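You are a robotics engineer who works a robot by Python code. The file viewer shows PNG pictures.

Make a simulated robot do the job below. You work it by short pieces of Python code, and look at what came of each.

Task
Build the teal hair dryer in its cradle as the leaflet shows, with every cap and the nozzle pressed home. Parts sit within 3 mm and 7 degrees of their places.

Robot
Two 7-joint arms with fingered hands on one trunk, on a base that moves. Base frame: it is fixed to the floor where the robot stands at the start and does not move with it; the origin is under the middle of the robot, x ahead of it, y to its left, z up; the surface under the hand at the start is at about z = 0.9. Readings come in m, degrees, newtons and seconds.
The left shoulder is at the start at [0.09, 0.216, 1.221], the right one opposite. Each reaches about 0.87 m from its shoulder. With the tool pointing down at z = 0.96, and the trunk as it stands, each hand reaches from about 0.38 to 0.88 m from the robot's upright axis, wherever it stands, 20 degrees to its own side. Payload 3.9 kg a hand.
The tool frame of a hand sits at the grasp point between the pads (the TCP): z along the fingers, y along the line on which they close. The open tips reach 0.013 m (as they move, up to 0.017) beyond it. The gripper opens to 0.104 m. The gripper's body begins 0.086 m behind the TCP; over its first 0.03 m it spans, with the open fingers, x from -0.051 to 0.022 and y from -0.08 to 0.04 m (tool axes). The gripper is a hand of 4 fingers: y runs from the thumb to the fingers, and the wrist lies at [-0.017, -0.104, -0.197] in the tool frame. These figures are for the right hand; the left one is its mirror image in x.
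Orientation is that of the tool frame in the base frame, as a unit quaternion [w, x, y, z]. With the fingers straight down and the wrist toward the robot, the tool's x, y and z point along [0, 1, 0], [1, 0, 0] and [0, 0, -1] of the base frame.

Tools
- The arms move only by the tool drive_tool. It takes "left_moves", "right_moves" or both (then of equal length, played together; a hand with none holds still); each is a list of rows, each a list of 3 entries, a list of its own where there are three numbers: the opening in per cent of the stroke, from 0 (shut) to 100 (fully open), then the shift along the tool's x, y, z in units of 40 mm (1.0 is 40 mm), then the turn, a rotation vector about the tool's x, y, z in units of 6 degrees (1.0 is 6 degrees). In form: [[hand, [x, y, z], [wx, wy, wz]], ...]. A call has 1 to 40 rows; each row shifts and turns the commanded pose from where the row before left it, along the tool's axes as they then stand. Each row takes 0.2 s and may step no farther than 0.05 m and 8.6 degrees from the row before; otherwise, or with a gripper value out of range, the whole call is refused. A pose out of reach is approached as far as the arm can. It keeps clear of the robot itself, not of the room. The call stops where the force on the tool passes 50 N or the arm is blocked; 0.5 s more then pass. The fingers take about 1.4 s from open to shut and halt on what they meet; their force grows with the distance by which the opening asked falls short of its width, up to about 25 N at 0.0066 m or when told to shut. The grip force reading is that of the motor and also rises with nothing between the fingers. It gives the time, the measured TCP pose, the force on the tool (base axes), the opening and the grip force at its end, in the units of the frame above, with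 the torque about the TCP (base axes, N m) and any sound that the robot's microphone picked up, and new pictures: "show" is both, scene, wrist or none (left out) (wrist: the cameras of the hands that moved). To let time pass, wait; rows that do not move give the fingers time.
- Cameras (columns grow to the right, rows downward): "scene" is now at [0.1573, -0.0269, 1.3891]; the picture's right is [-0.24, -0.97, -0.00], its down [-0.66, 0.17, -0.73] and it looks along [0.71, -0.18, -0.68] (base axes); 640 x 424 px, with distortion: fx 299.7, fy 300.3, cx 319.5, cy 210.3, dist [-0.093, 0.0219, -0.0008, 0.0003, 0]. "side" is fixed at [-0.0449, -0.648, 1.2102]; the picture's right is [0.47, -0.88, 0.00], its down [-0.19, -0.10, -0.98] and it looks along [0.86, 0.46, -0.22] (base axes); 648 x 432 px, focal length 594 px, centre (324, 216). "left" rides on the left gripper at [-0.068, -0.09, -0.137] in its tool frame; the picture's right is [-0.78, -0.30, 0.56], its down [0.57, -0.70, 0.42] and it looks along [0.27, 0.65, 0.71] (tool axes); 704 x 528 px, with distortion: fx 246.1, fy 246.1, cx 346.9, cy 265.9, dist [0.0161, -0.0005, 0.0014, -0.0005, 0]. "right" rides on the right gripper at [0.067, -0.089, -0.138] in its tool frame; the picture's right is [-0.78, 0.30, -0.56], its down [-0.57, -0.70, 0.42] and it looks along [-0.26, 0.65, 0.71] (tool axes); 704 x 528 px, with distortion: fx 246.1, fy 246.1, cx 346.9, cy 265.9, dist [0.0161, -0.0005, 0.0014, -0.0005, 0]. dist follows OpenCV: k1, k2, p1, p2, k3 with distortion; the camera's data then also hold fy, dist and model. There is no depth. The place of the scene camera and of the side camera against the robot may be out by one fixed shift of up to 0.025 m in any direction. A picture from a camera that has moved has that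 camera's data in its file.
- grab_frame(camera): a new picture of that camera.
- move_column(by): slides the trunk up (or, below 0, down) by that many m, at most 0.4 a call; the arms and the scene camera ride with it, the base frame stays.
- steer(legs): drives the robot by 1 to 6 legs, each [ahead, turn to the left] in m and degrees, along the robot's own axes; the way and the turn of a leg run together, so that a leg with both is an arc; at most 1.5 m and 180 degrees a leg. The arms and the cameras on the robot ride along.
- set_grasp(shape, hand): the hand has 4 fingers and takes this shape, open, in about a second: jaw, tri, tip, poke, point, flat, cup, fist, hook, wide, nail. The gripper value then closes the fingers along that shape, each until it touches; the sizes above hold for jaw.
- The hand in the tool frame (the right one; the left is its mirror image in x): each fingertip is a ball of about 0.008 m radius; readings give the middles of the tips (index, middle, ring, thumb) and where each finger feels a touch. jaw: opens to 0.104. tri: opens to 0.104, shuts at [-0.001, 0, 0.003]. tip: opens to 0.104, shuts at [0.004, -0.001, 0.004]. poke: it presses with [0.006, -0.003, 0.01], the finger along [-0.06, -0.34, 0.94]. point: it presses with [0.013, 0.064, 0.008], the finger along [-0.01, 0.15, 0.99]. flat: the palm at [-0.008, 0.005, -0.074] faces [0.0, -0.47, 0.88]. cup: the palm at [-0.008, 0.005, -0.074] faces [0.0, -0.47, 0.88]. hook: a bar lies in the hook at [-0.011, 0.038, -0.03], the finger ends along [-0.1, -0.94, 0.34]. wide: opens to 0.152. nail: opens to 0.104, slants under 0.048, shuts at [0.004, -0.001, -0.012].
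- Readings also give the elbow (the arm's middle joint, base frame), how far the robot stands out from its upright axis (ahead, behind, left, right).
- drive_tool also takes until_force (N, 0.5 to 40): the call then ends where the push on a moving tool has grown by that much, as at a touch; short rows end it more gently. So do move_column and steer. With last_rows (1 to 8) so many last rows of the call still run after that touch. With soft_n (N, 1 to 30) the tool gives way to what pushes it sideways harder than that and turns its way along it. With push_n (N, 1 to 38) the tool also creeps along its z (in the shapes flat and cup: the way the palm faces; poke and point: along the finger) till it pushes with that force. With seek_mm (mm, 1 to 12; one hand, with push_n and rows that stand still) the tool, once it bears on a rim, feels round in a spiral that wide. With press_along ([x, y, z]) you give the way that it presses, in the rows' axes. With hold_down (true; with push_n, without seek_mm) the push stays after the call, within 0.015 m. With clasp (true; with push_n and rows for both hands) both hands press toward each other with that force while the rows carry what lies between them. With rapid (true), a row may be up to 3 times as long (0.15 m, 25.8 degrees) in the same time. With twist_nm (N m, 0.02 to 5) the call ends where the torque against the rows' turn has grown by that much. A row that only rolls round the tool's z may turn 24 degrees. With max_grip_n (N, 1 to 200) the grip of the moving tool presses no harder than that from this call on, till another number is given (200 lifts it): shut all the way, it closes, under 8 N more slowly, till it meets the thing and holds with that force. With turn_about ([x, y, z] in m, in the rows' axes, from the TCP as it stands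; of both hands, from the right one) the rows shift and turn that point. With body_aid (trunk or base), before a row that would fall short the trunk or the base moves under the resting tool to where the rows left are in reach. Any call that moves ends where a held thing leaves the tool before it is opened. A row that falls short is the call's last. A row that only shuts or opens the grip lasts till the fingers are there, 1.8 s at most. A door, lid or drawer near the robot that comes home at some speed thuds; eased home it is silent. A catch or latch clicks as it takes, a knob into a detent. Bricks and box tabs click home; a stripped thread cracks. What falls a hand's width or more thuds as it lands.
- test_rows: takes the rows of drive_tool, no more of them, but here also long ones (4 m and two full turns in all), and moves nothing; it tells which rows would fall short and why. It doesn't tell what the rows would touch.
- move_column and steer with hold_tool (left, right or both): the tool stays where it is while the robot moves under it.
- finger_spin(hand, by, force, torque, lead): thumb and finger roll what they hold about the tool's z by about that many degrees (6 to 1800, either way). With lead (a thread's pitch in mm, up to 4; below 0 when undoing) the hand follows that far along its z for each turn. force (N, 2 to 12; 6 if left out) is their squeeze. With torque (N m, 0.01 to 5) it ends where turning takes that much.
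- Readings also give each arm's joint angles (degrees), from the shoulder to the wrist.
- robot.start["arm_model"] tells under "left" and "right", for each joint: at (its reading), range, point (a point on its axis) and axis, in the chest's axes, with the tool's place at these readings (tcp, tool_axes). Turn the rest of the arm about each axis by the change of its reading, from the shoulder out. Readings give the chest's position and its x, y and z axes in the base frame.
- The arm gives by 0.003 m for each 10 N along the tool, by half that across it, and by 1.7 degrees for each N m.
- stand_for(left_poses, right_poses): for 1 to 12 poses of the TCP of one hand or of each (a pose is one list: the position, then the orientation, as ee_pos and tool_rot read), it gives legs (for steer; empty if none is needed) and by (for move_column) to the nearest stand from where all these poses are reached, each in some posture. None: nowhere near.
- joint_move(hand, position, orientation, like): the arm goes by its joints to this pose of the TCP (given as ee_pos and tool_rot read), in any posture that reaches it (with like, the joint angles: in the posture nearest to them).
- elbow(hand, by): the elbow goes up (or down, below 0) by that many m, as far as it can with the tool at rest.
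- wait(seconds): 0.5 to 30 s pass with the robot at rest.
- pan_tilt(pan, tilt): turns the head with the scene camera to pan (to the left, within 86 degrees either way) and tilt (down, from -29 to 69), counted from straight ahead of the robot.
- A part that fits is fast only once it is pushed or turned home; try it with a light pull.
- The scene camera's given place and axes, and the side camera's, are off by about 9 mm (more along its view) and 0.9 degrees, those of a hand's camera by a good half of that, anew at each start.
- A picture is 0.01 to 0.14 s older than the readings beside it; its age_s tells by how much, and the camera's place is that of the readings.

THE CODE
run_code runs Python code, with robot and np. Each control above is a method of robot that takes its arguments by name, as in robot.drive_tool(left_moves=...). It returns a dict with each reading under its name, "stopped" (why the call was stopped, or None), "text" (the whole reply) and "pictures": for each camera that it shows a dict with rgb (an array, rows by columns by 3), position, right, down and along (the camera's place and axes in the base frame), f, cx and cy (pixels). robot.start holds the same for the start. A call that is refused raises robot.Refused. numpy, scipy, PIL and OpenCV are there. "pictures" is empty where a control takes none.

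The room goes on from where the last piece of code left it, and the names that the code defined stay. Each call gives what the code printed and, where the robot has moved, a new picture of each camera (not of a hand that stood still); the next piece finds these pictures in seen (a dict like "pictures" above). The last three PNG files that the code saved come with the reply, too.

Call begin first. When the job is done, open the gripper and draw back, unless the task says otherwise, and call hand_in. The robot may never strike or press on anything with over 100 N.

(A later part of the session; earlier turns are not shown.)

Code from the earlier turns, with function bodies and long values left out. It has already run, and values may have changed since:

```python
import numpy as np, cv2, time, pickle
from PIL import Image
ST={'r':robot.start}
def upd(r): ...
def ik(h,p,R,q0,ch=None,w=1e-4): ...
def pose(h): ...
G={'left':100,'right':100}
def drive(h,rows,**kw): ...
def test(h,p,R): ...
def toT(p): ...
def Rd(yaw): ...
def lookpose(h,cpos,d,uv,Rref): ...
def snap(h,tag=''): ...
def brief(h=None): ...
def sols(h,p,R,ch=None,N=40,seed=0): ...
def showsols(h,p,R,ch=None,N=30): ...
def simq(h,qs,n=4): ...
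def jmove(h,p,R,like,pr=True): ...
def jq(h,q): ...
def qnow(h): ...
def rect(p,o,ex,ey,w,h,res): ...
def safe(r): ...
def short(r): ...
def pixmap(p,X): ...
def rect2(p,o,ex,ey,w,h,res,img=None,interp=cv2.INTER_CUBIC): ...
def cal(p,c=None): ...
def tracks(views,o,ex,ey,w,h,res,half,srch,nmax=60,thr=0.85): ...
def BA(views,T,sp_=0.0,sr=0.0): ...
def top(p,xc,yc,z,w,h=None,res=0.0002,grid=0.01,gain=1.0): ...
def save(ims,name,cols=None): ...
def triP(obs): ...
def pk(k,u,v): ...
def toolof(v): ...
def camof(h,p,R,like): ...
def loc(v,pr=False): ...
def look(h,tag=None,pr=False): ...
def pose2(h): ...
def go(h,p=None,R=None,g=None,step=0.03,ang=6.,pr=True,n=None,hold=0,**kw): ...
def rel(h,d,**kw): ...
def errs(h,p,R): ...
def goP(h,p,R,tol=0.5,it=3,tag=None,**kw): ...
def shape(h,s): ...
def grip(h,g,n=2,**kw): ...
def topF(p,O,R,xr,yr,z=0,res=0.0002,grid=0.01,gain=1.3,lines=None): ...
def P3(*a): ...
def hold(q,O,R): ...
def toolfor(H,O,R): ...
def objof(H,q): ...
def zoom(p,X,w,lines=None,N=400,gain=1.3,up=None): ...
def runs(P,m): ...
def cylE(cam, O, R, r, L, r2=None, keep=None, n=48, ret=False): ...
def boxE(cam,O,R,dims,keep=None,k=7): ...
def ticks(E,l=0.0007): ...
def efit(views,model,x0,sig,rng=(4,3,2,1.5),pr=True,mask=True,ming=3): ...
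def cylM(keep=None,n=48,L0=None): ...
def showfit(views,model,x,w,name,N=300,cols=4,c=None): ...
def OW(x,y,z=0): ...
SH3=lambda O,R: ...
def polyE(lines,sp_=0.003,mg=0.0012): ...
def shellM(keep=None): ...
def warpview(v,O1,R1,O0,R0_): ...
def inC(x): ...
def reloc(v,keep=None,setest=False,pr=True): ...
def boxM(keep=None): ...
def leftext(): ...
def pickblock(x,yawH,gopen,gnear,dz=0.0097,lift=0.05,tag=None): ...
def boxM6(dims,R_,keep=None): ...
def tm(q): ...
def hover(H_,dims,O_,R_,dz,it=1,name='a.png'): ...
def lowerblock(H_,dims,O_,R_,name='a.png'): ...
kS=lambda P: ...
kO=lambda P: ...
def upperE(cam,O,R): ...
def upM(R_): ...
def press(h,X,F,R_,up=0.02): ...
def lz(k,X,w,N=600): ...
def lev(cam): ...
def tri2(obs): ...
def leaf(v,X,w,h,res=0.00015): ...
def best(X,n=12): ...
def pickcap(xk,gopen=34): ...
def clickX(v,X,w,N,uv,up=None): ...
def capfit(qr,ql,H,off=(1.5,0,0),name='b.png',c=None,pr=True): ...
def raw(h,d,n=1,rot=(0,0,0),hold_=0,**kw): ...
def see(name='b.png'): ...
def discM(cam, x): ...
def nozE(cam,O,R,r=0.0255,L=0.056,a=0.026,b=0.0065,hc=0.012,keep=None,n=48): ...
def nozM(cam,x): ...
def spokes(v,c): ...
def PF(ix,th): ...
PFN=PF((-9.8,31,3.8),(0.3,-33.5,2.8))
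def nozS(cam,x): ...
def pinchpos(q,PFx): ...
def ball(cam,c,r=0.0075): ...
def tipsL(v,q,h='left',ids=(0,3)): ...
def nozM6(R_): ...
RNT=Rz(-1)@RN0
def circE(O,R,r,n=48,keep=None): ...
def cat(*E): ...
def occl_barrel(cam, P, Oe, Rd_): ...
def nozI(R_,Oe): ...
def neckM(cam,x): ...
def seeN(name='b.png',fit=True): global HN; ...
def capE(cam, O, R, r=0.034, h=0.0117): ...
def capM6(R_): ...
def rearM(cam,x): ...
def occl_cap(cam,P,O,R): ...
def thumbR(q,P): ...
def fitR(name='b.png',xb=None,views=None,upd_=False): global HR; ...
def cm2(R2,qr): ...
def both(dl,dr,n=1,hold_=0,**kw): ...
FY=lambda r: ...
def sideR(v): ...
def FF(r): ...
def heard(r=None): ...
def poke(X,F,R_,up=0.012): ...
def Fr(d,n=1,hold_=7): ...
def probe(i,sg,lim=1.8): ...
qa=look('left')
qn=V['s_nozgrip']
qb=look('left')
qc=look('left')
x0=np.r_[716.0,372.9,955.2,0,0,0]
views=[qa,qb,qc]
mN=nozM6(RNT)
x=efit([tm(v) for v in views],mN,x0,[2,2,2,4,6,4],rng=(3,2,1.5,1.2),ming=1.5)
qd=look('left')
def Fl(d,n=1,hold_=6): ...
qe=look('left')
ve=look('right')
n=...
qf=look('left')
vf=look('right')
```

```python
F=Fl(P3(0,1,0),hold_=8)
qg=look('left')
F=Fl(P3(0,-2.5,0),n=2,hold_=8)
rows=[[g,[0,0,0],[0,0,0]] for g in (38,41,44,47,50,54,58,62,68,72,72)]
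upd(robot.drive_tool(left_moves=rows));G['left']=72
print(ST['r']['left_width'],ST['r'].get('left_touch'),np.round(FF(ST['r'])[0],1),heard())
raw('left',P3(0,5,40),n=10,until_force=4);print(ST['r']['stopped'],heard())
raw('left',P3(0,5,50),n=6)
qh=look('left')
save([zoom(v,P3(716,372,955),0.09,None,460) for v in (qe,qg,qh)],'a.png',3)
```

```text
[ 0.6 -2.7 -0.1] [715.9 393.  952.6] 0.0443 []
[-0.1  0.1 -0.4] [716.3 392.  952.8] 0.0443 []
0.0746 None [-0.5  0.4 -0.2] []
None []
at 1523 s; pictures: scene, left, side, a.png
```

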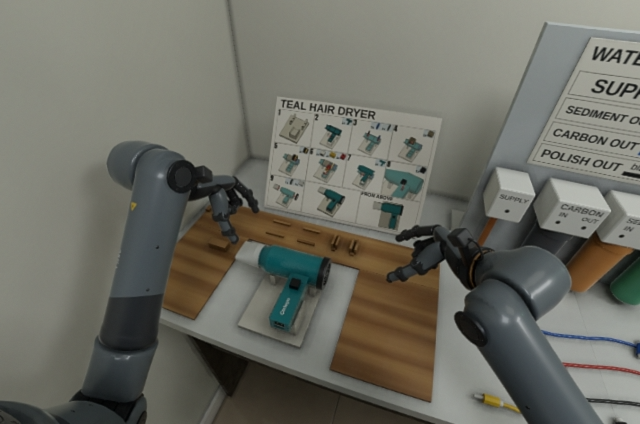

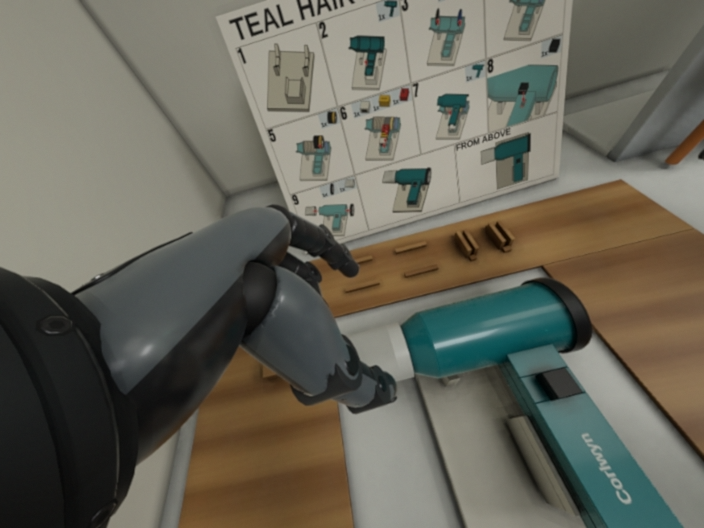

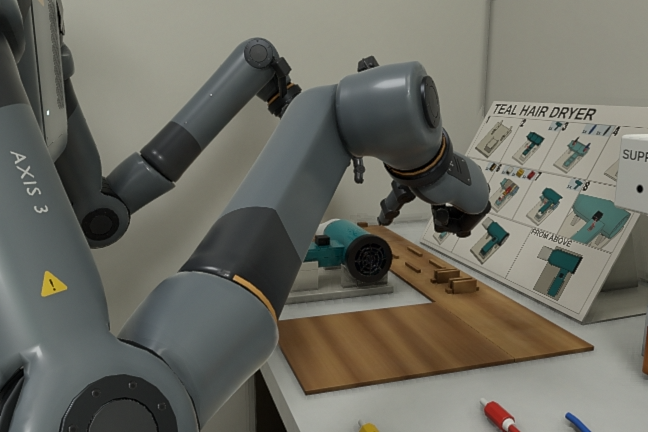

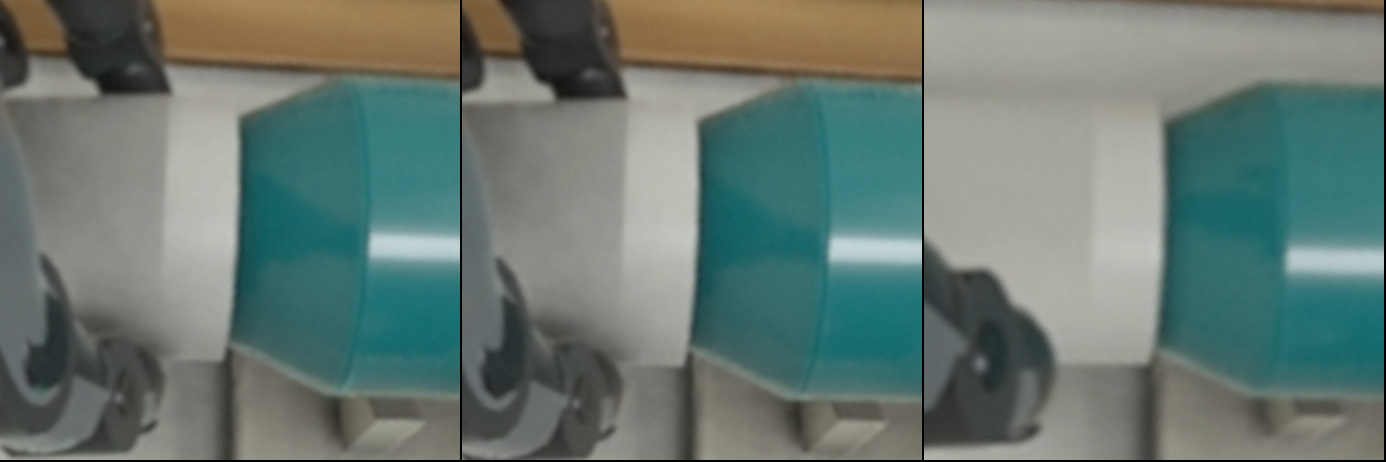

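```python
go('left',np.array([0.64,0.42,1.13]),Rd(0),step=0.015,ang=4);print(leftext())
Rr=pose('right')[1]
go('right',np.array([0.79,0.17,1.06]),Rr,step=0.015);w1=look('right')
go('right',np.array([0.80,0.25,1.03]),Rr,step=0.012);w2=look('right')
print(np.round(w1['position'],3),np.round(w2['position'],3))
views=[w1,w2]
save([zoom(v,P3(716,410,955),0.10,None,600) for v in views],'a.png',2)
```

```text
left p [0.6469 0.4198 1.1226] y [ 1.     0.005 -0.013] z [-0.013 -0.031 -0.999] F [0.4 0.1 0.9] M [-0.02  0.01 -0.02] w 0.0747 g 0.1 elb [0.35 0.46 1.03] q [   9   26   13  144   32 -115   18]
  >> None ['left hand out of reach, approached as far as the arm can: row 8 (row 8: joint 4, 6 at its end (1 is at the shoulder); short by 0.009 m and 2.0 degrees)']
0.531
right p [0.7897 0.1704 1.0569] y [ 0.991 -0.111 -0.076] z [ 0.027  0.718 -0.696] F [-0.3  0.1  0.8] M [ 0.01  0.03 -0.01] w 0.0815 g 0.1 elb [ 0.45 -0.19  1.04] q [ 27  20 -37 113  21 -66  80]
right p [0.7995 0.2496 1.0315] y [ 0.991 -0.114 -0.075] z [ 0.029  0.716 -0.698] F [-1.1  0.2  0.2] M [-0.01  0.    0.  ] w 0.0815 g 0.0 elb [ 0.47 -0.13  1.05] q [ 33  11 -44  99  14 -61  86]
[0.702 0.119 1.205] [0.713 0.199 1.179]
at 1529 s; pictures: scene, right, left, side, a.png
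```

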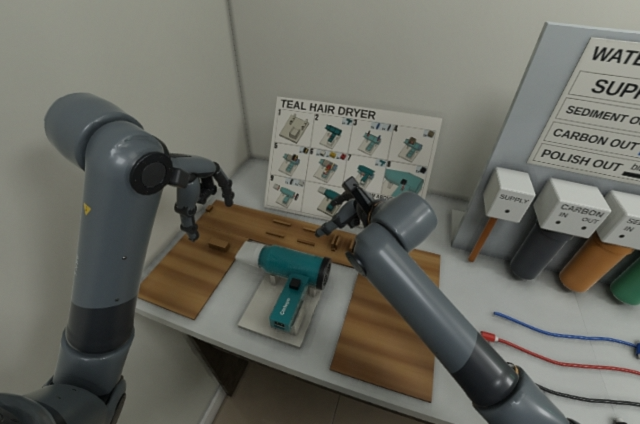

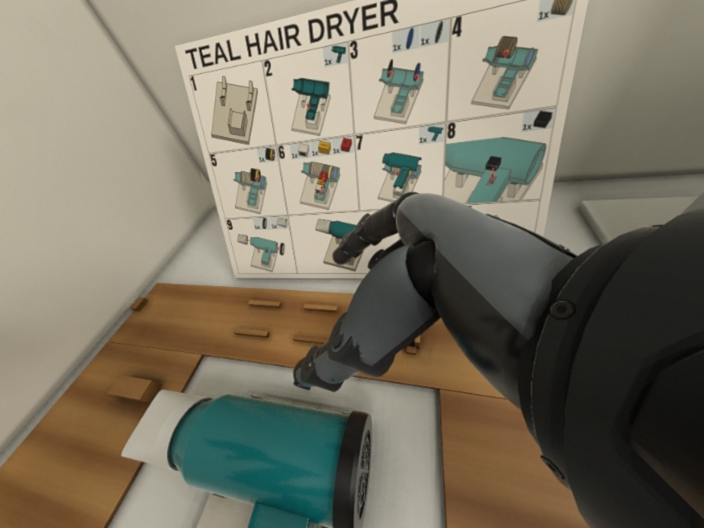

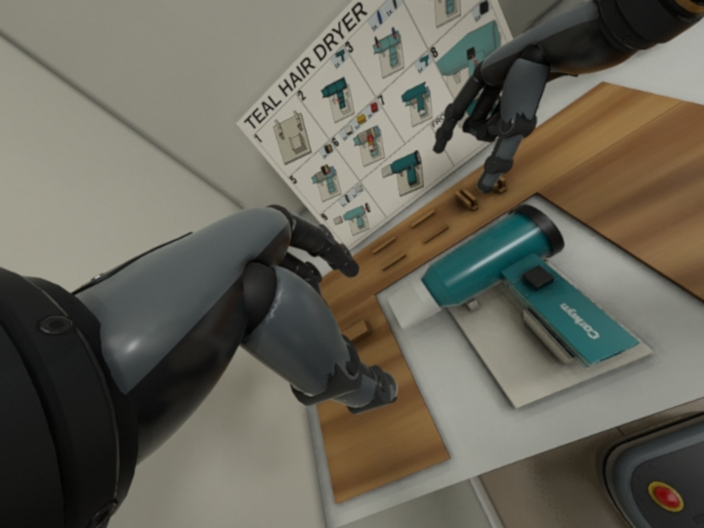

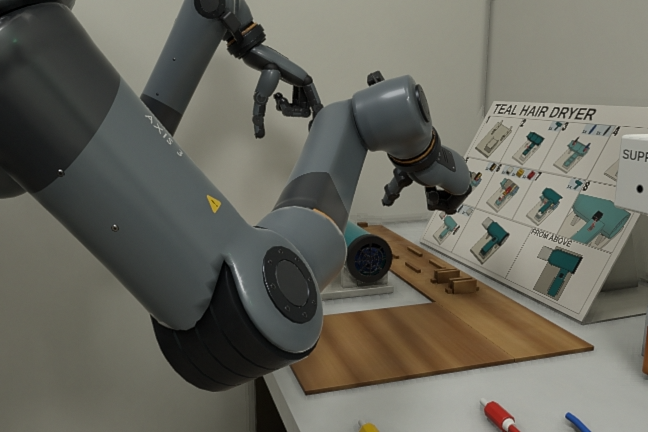

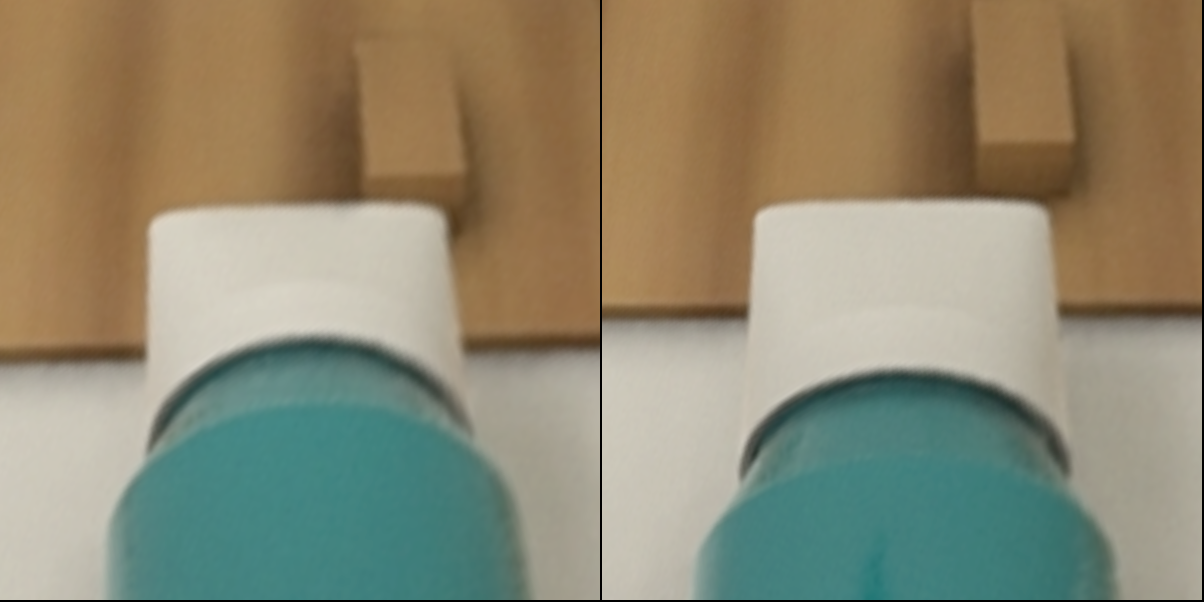

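```python
go('right',np.array([0.78,0.15,1.06]),Rr,step=0.015,pr=False)
go('right',np.array([0.72,0.12,1.01]),Rr,step=0.012);w3=look('right')
go('right',np.array([0.73,0.02,1.06]),Rd(30),step=0.015,ang=4);w4=look('right')
ql=look('left')
save([sideR(w3),zoom(w3,P3(714,236,955),0.11,None,460),zoom(w4,P3(690,290,950),0.28,None,600),zoom(ql,P3(680,310,950),0.28,None,600)],'a.png',2)
```

```text
right p [0.7198 0.1213 1.0103] y [ 0.991 -0.113 -0.075] z [ 0.03   0.717 -0.696] F [-0.8  0.2 -0.4] M [-0.01 -0.04  0.  ] w 0.0815 g 0.1 elb [ 0.36 -0.24  1.02] q [ 10  29 -38 126  17 -61  80]
right p [0.7305 0.0198 1.0626] y [ 0.867  0.498 -0.007] z [-0.007 -0.003 -1.   ] F [-0.1  0.9 -0.1] M [-0.04 -0.01 -0.03] w 0.0815 g 0.0 elb [ 0.46 -0.32  1.15] q [ 34  53 -38 130  45 -78  38]
at 1536 s; pictures: scene, right, side, a.png
```

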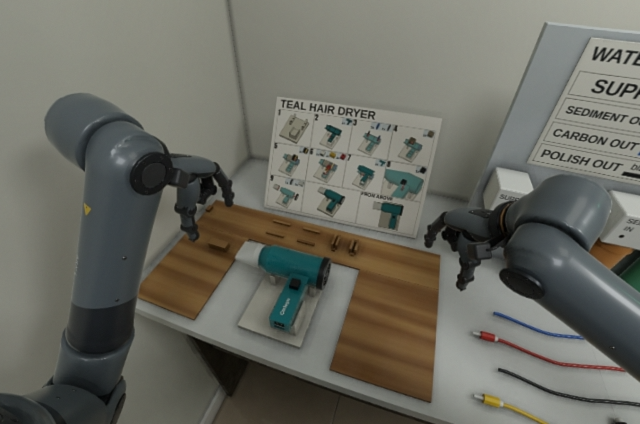

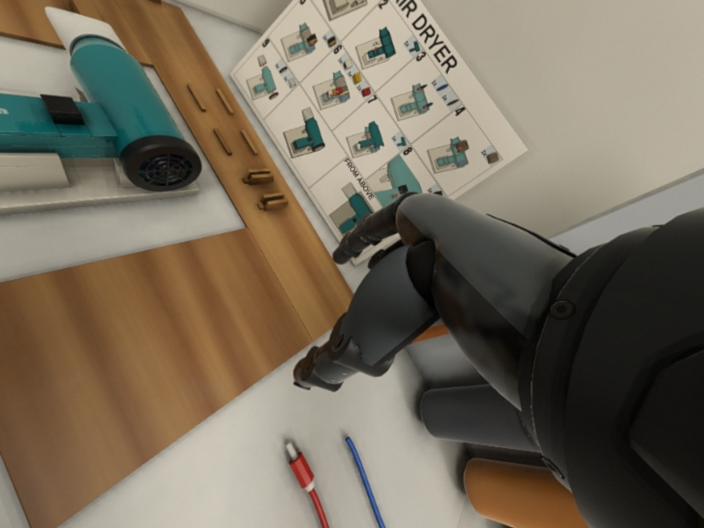

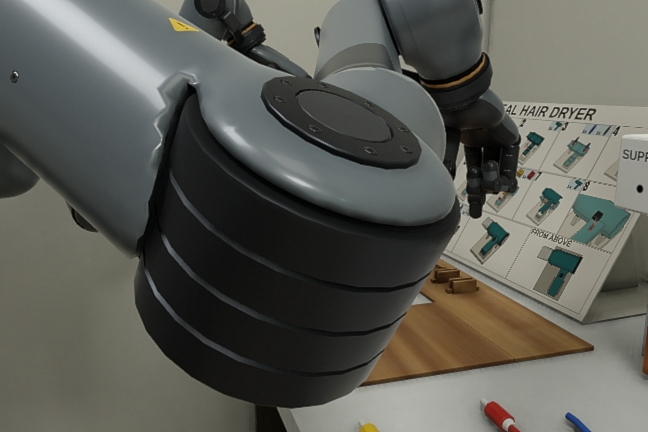

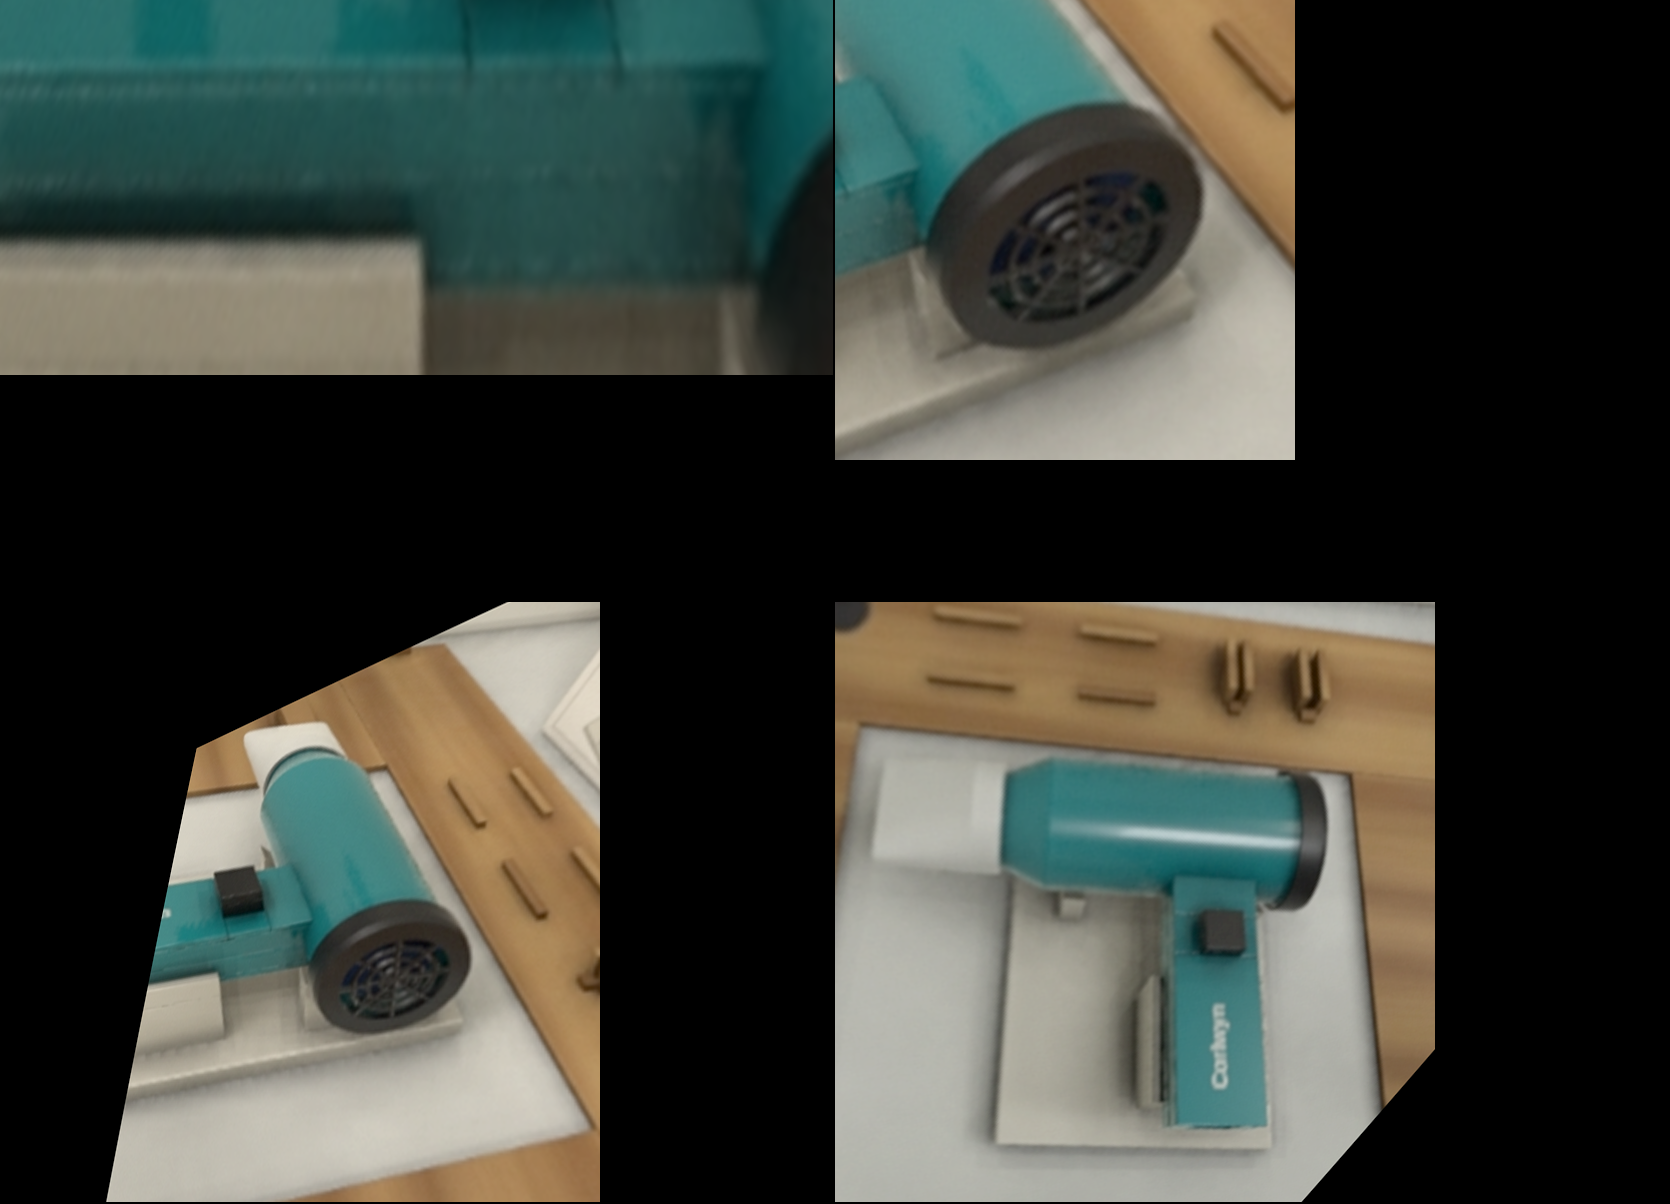

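```python
upd(robot.drive_tool(left_moves=[[100,[0,0,0],[0,0,0]]]*3,right_moves=[[100,[0,0,0],[0,0,0]]]*3));G['left']=G['right']=100
r=robot.wait(seconds=3);print([l for l in r['text'].split('\n') if 'heard' in l or 'force' in l or 'width' in l or 'touch' in l])
s=robot.grab_frame(camera='scene')['pictures']['scene']['rgb']
Image.fromarray(s[150:370,160:460]).resize((1200,880),Image.LANCZOS).save('a.png')
```

```text
['left_contact_force: [0.3, -0.3, 0.8]', 'left_mean force: [0.07, 0.01, -0.03]', 'left_width: 0.091', 'left_finger_force: 0.1', 'right_contact_force: [0.3, -0.4, 0.5]', 'right_mean force: [-0.03, 0.24, -0.03]', 'right_width: 0.102', 'right_finger_force: 0.0']
at 1546 s; pictures: scene, right, left, side, a.png
```

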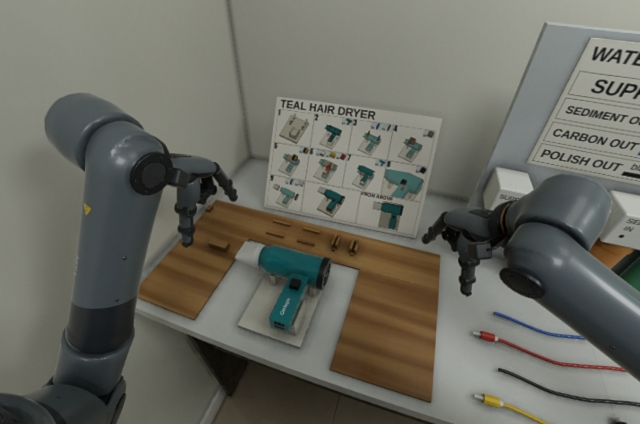

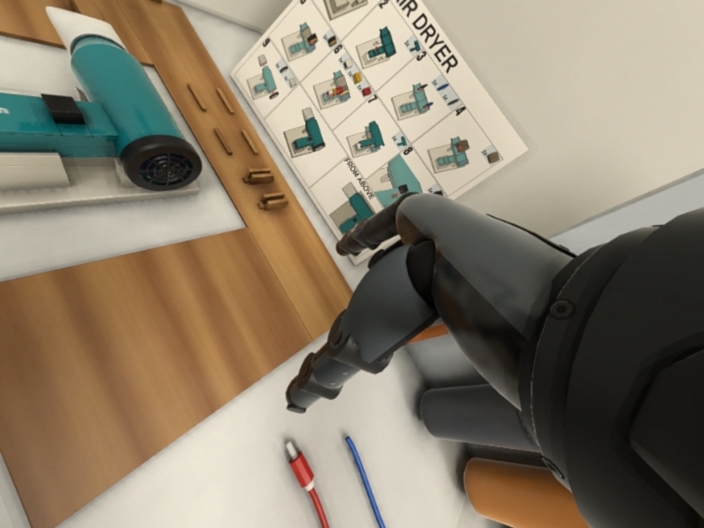

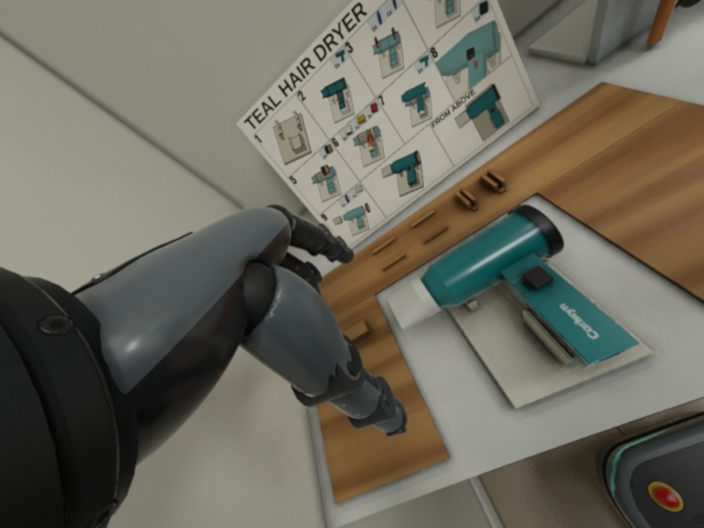

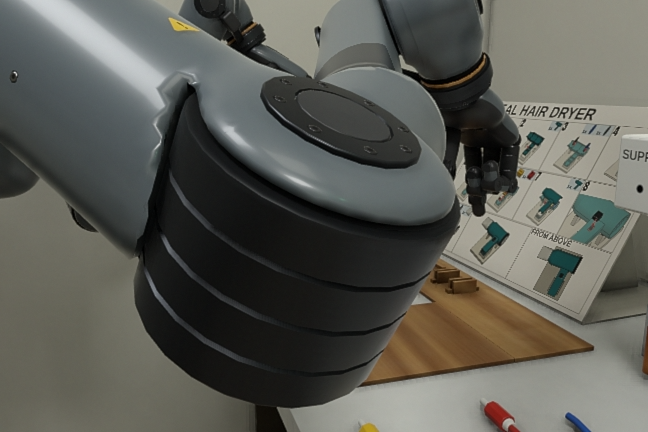

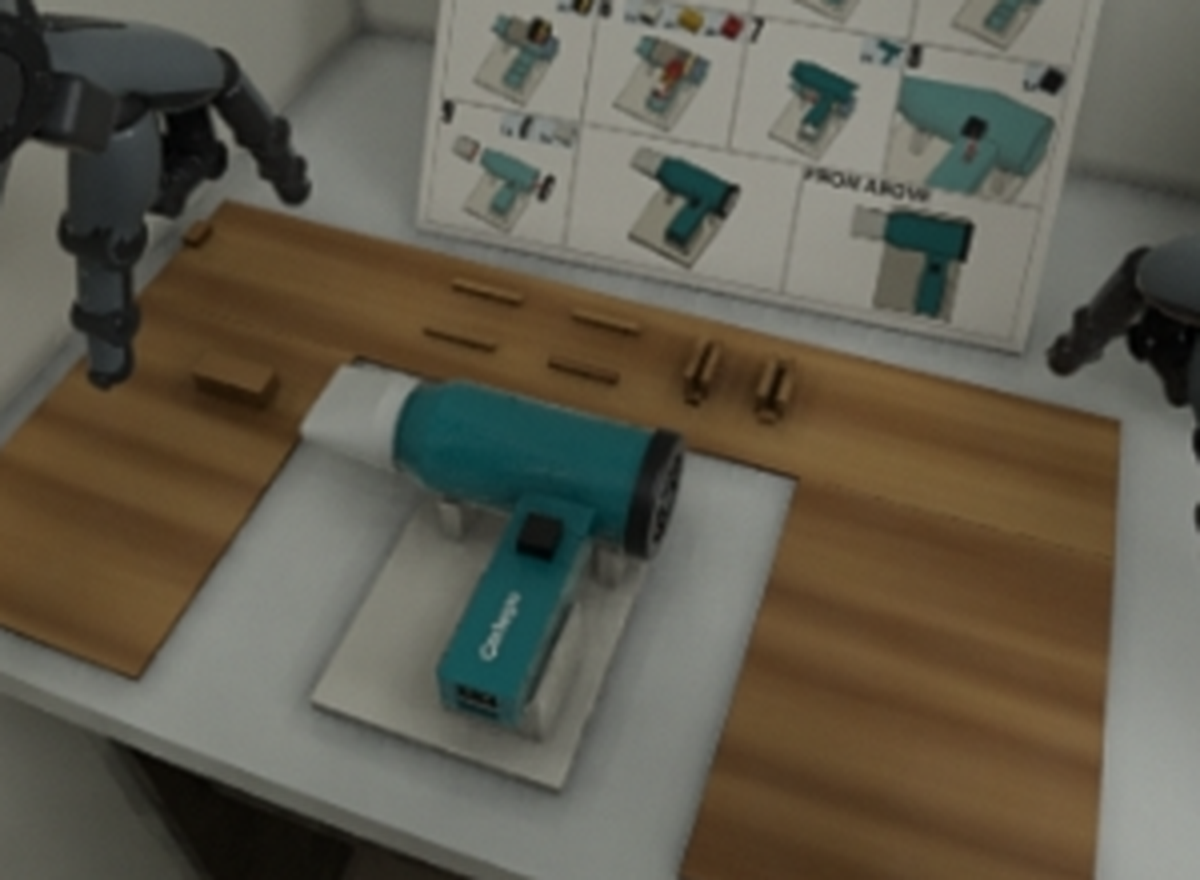

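Request:
hand_in()

```text
Handed in.
```

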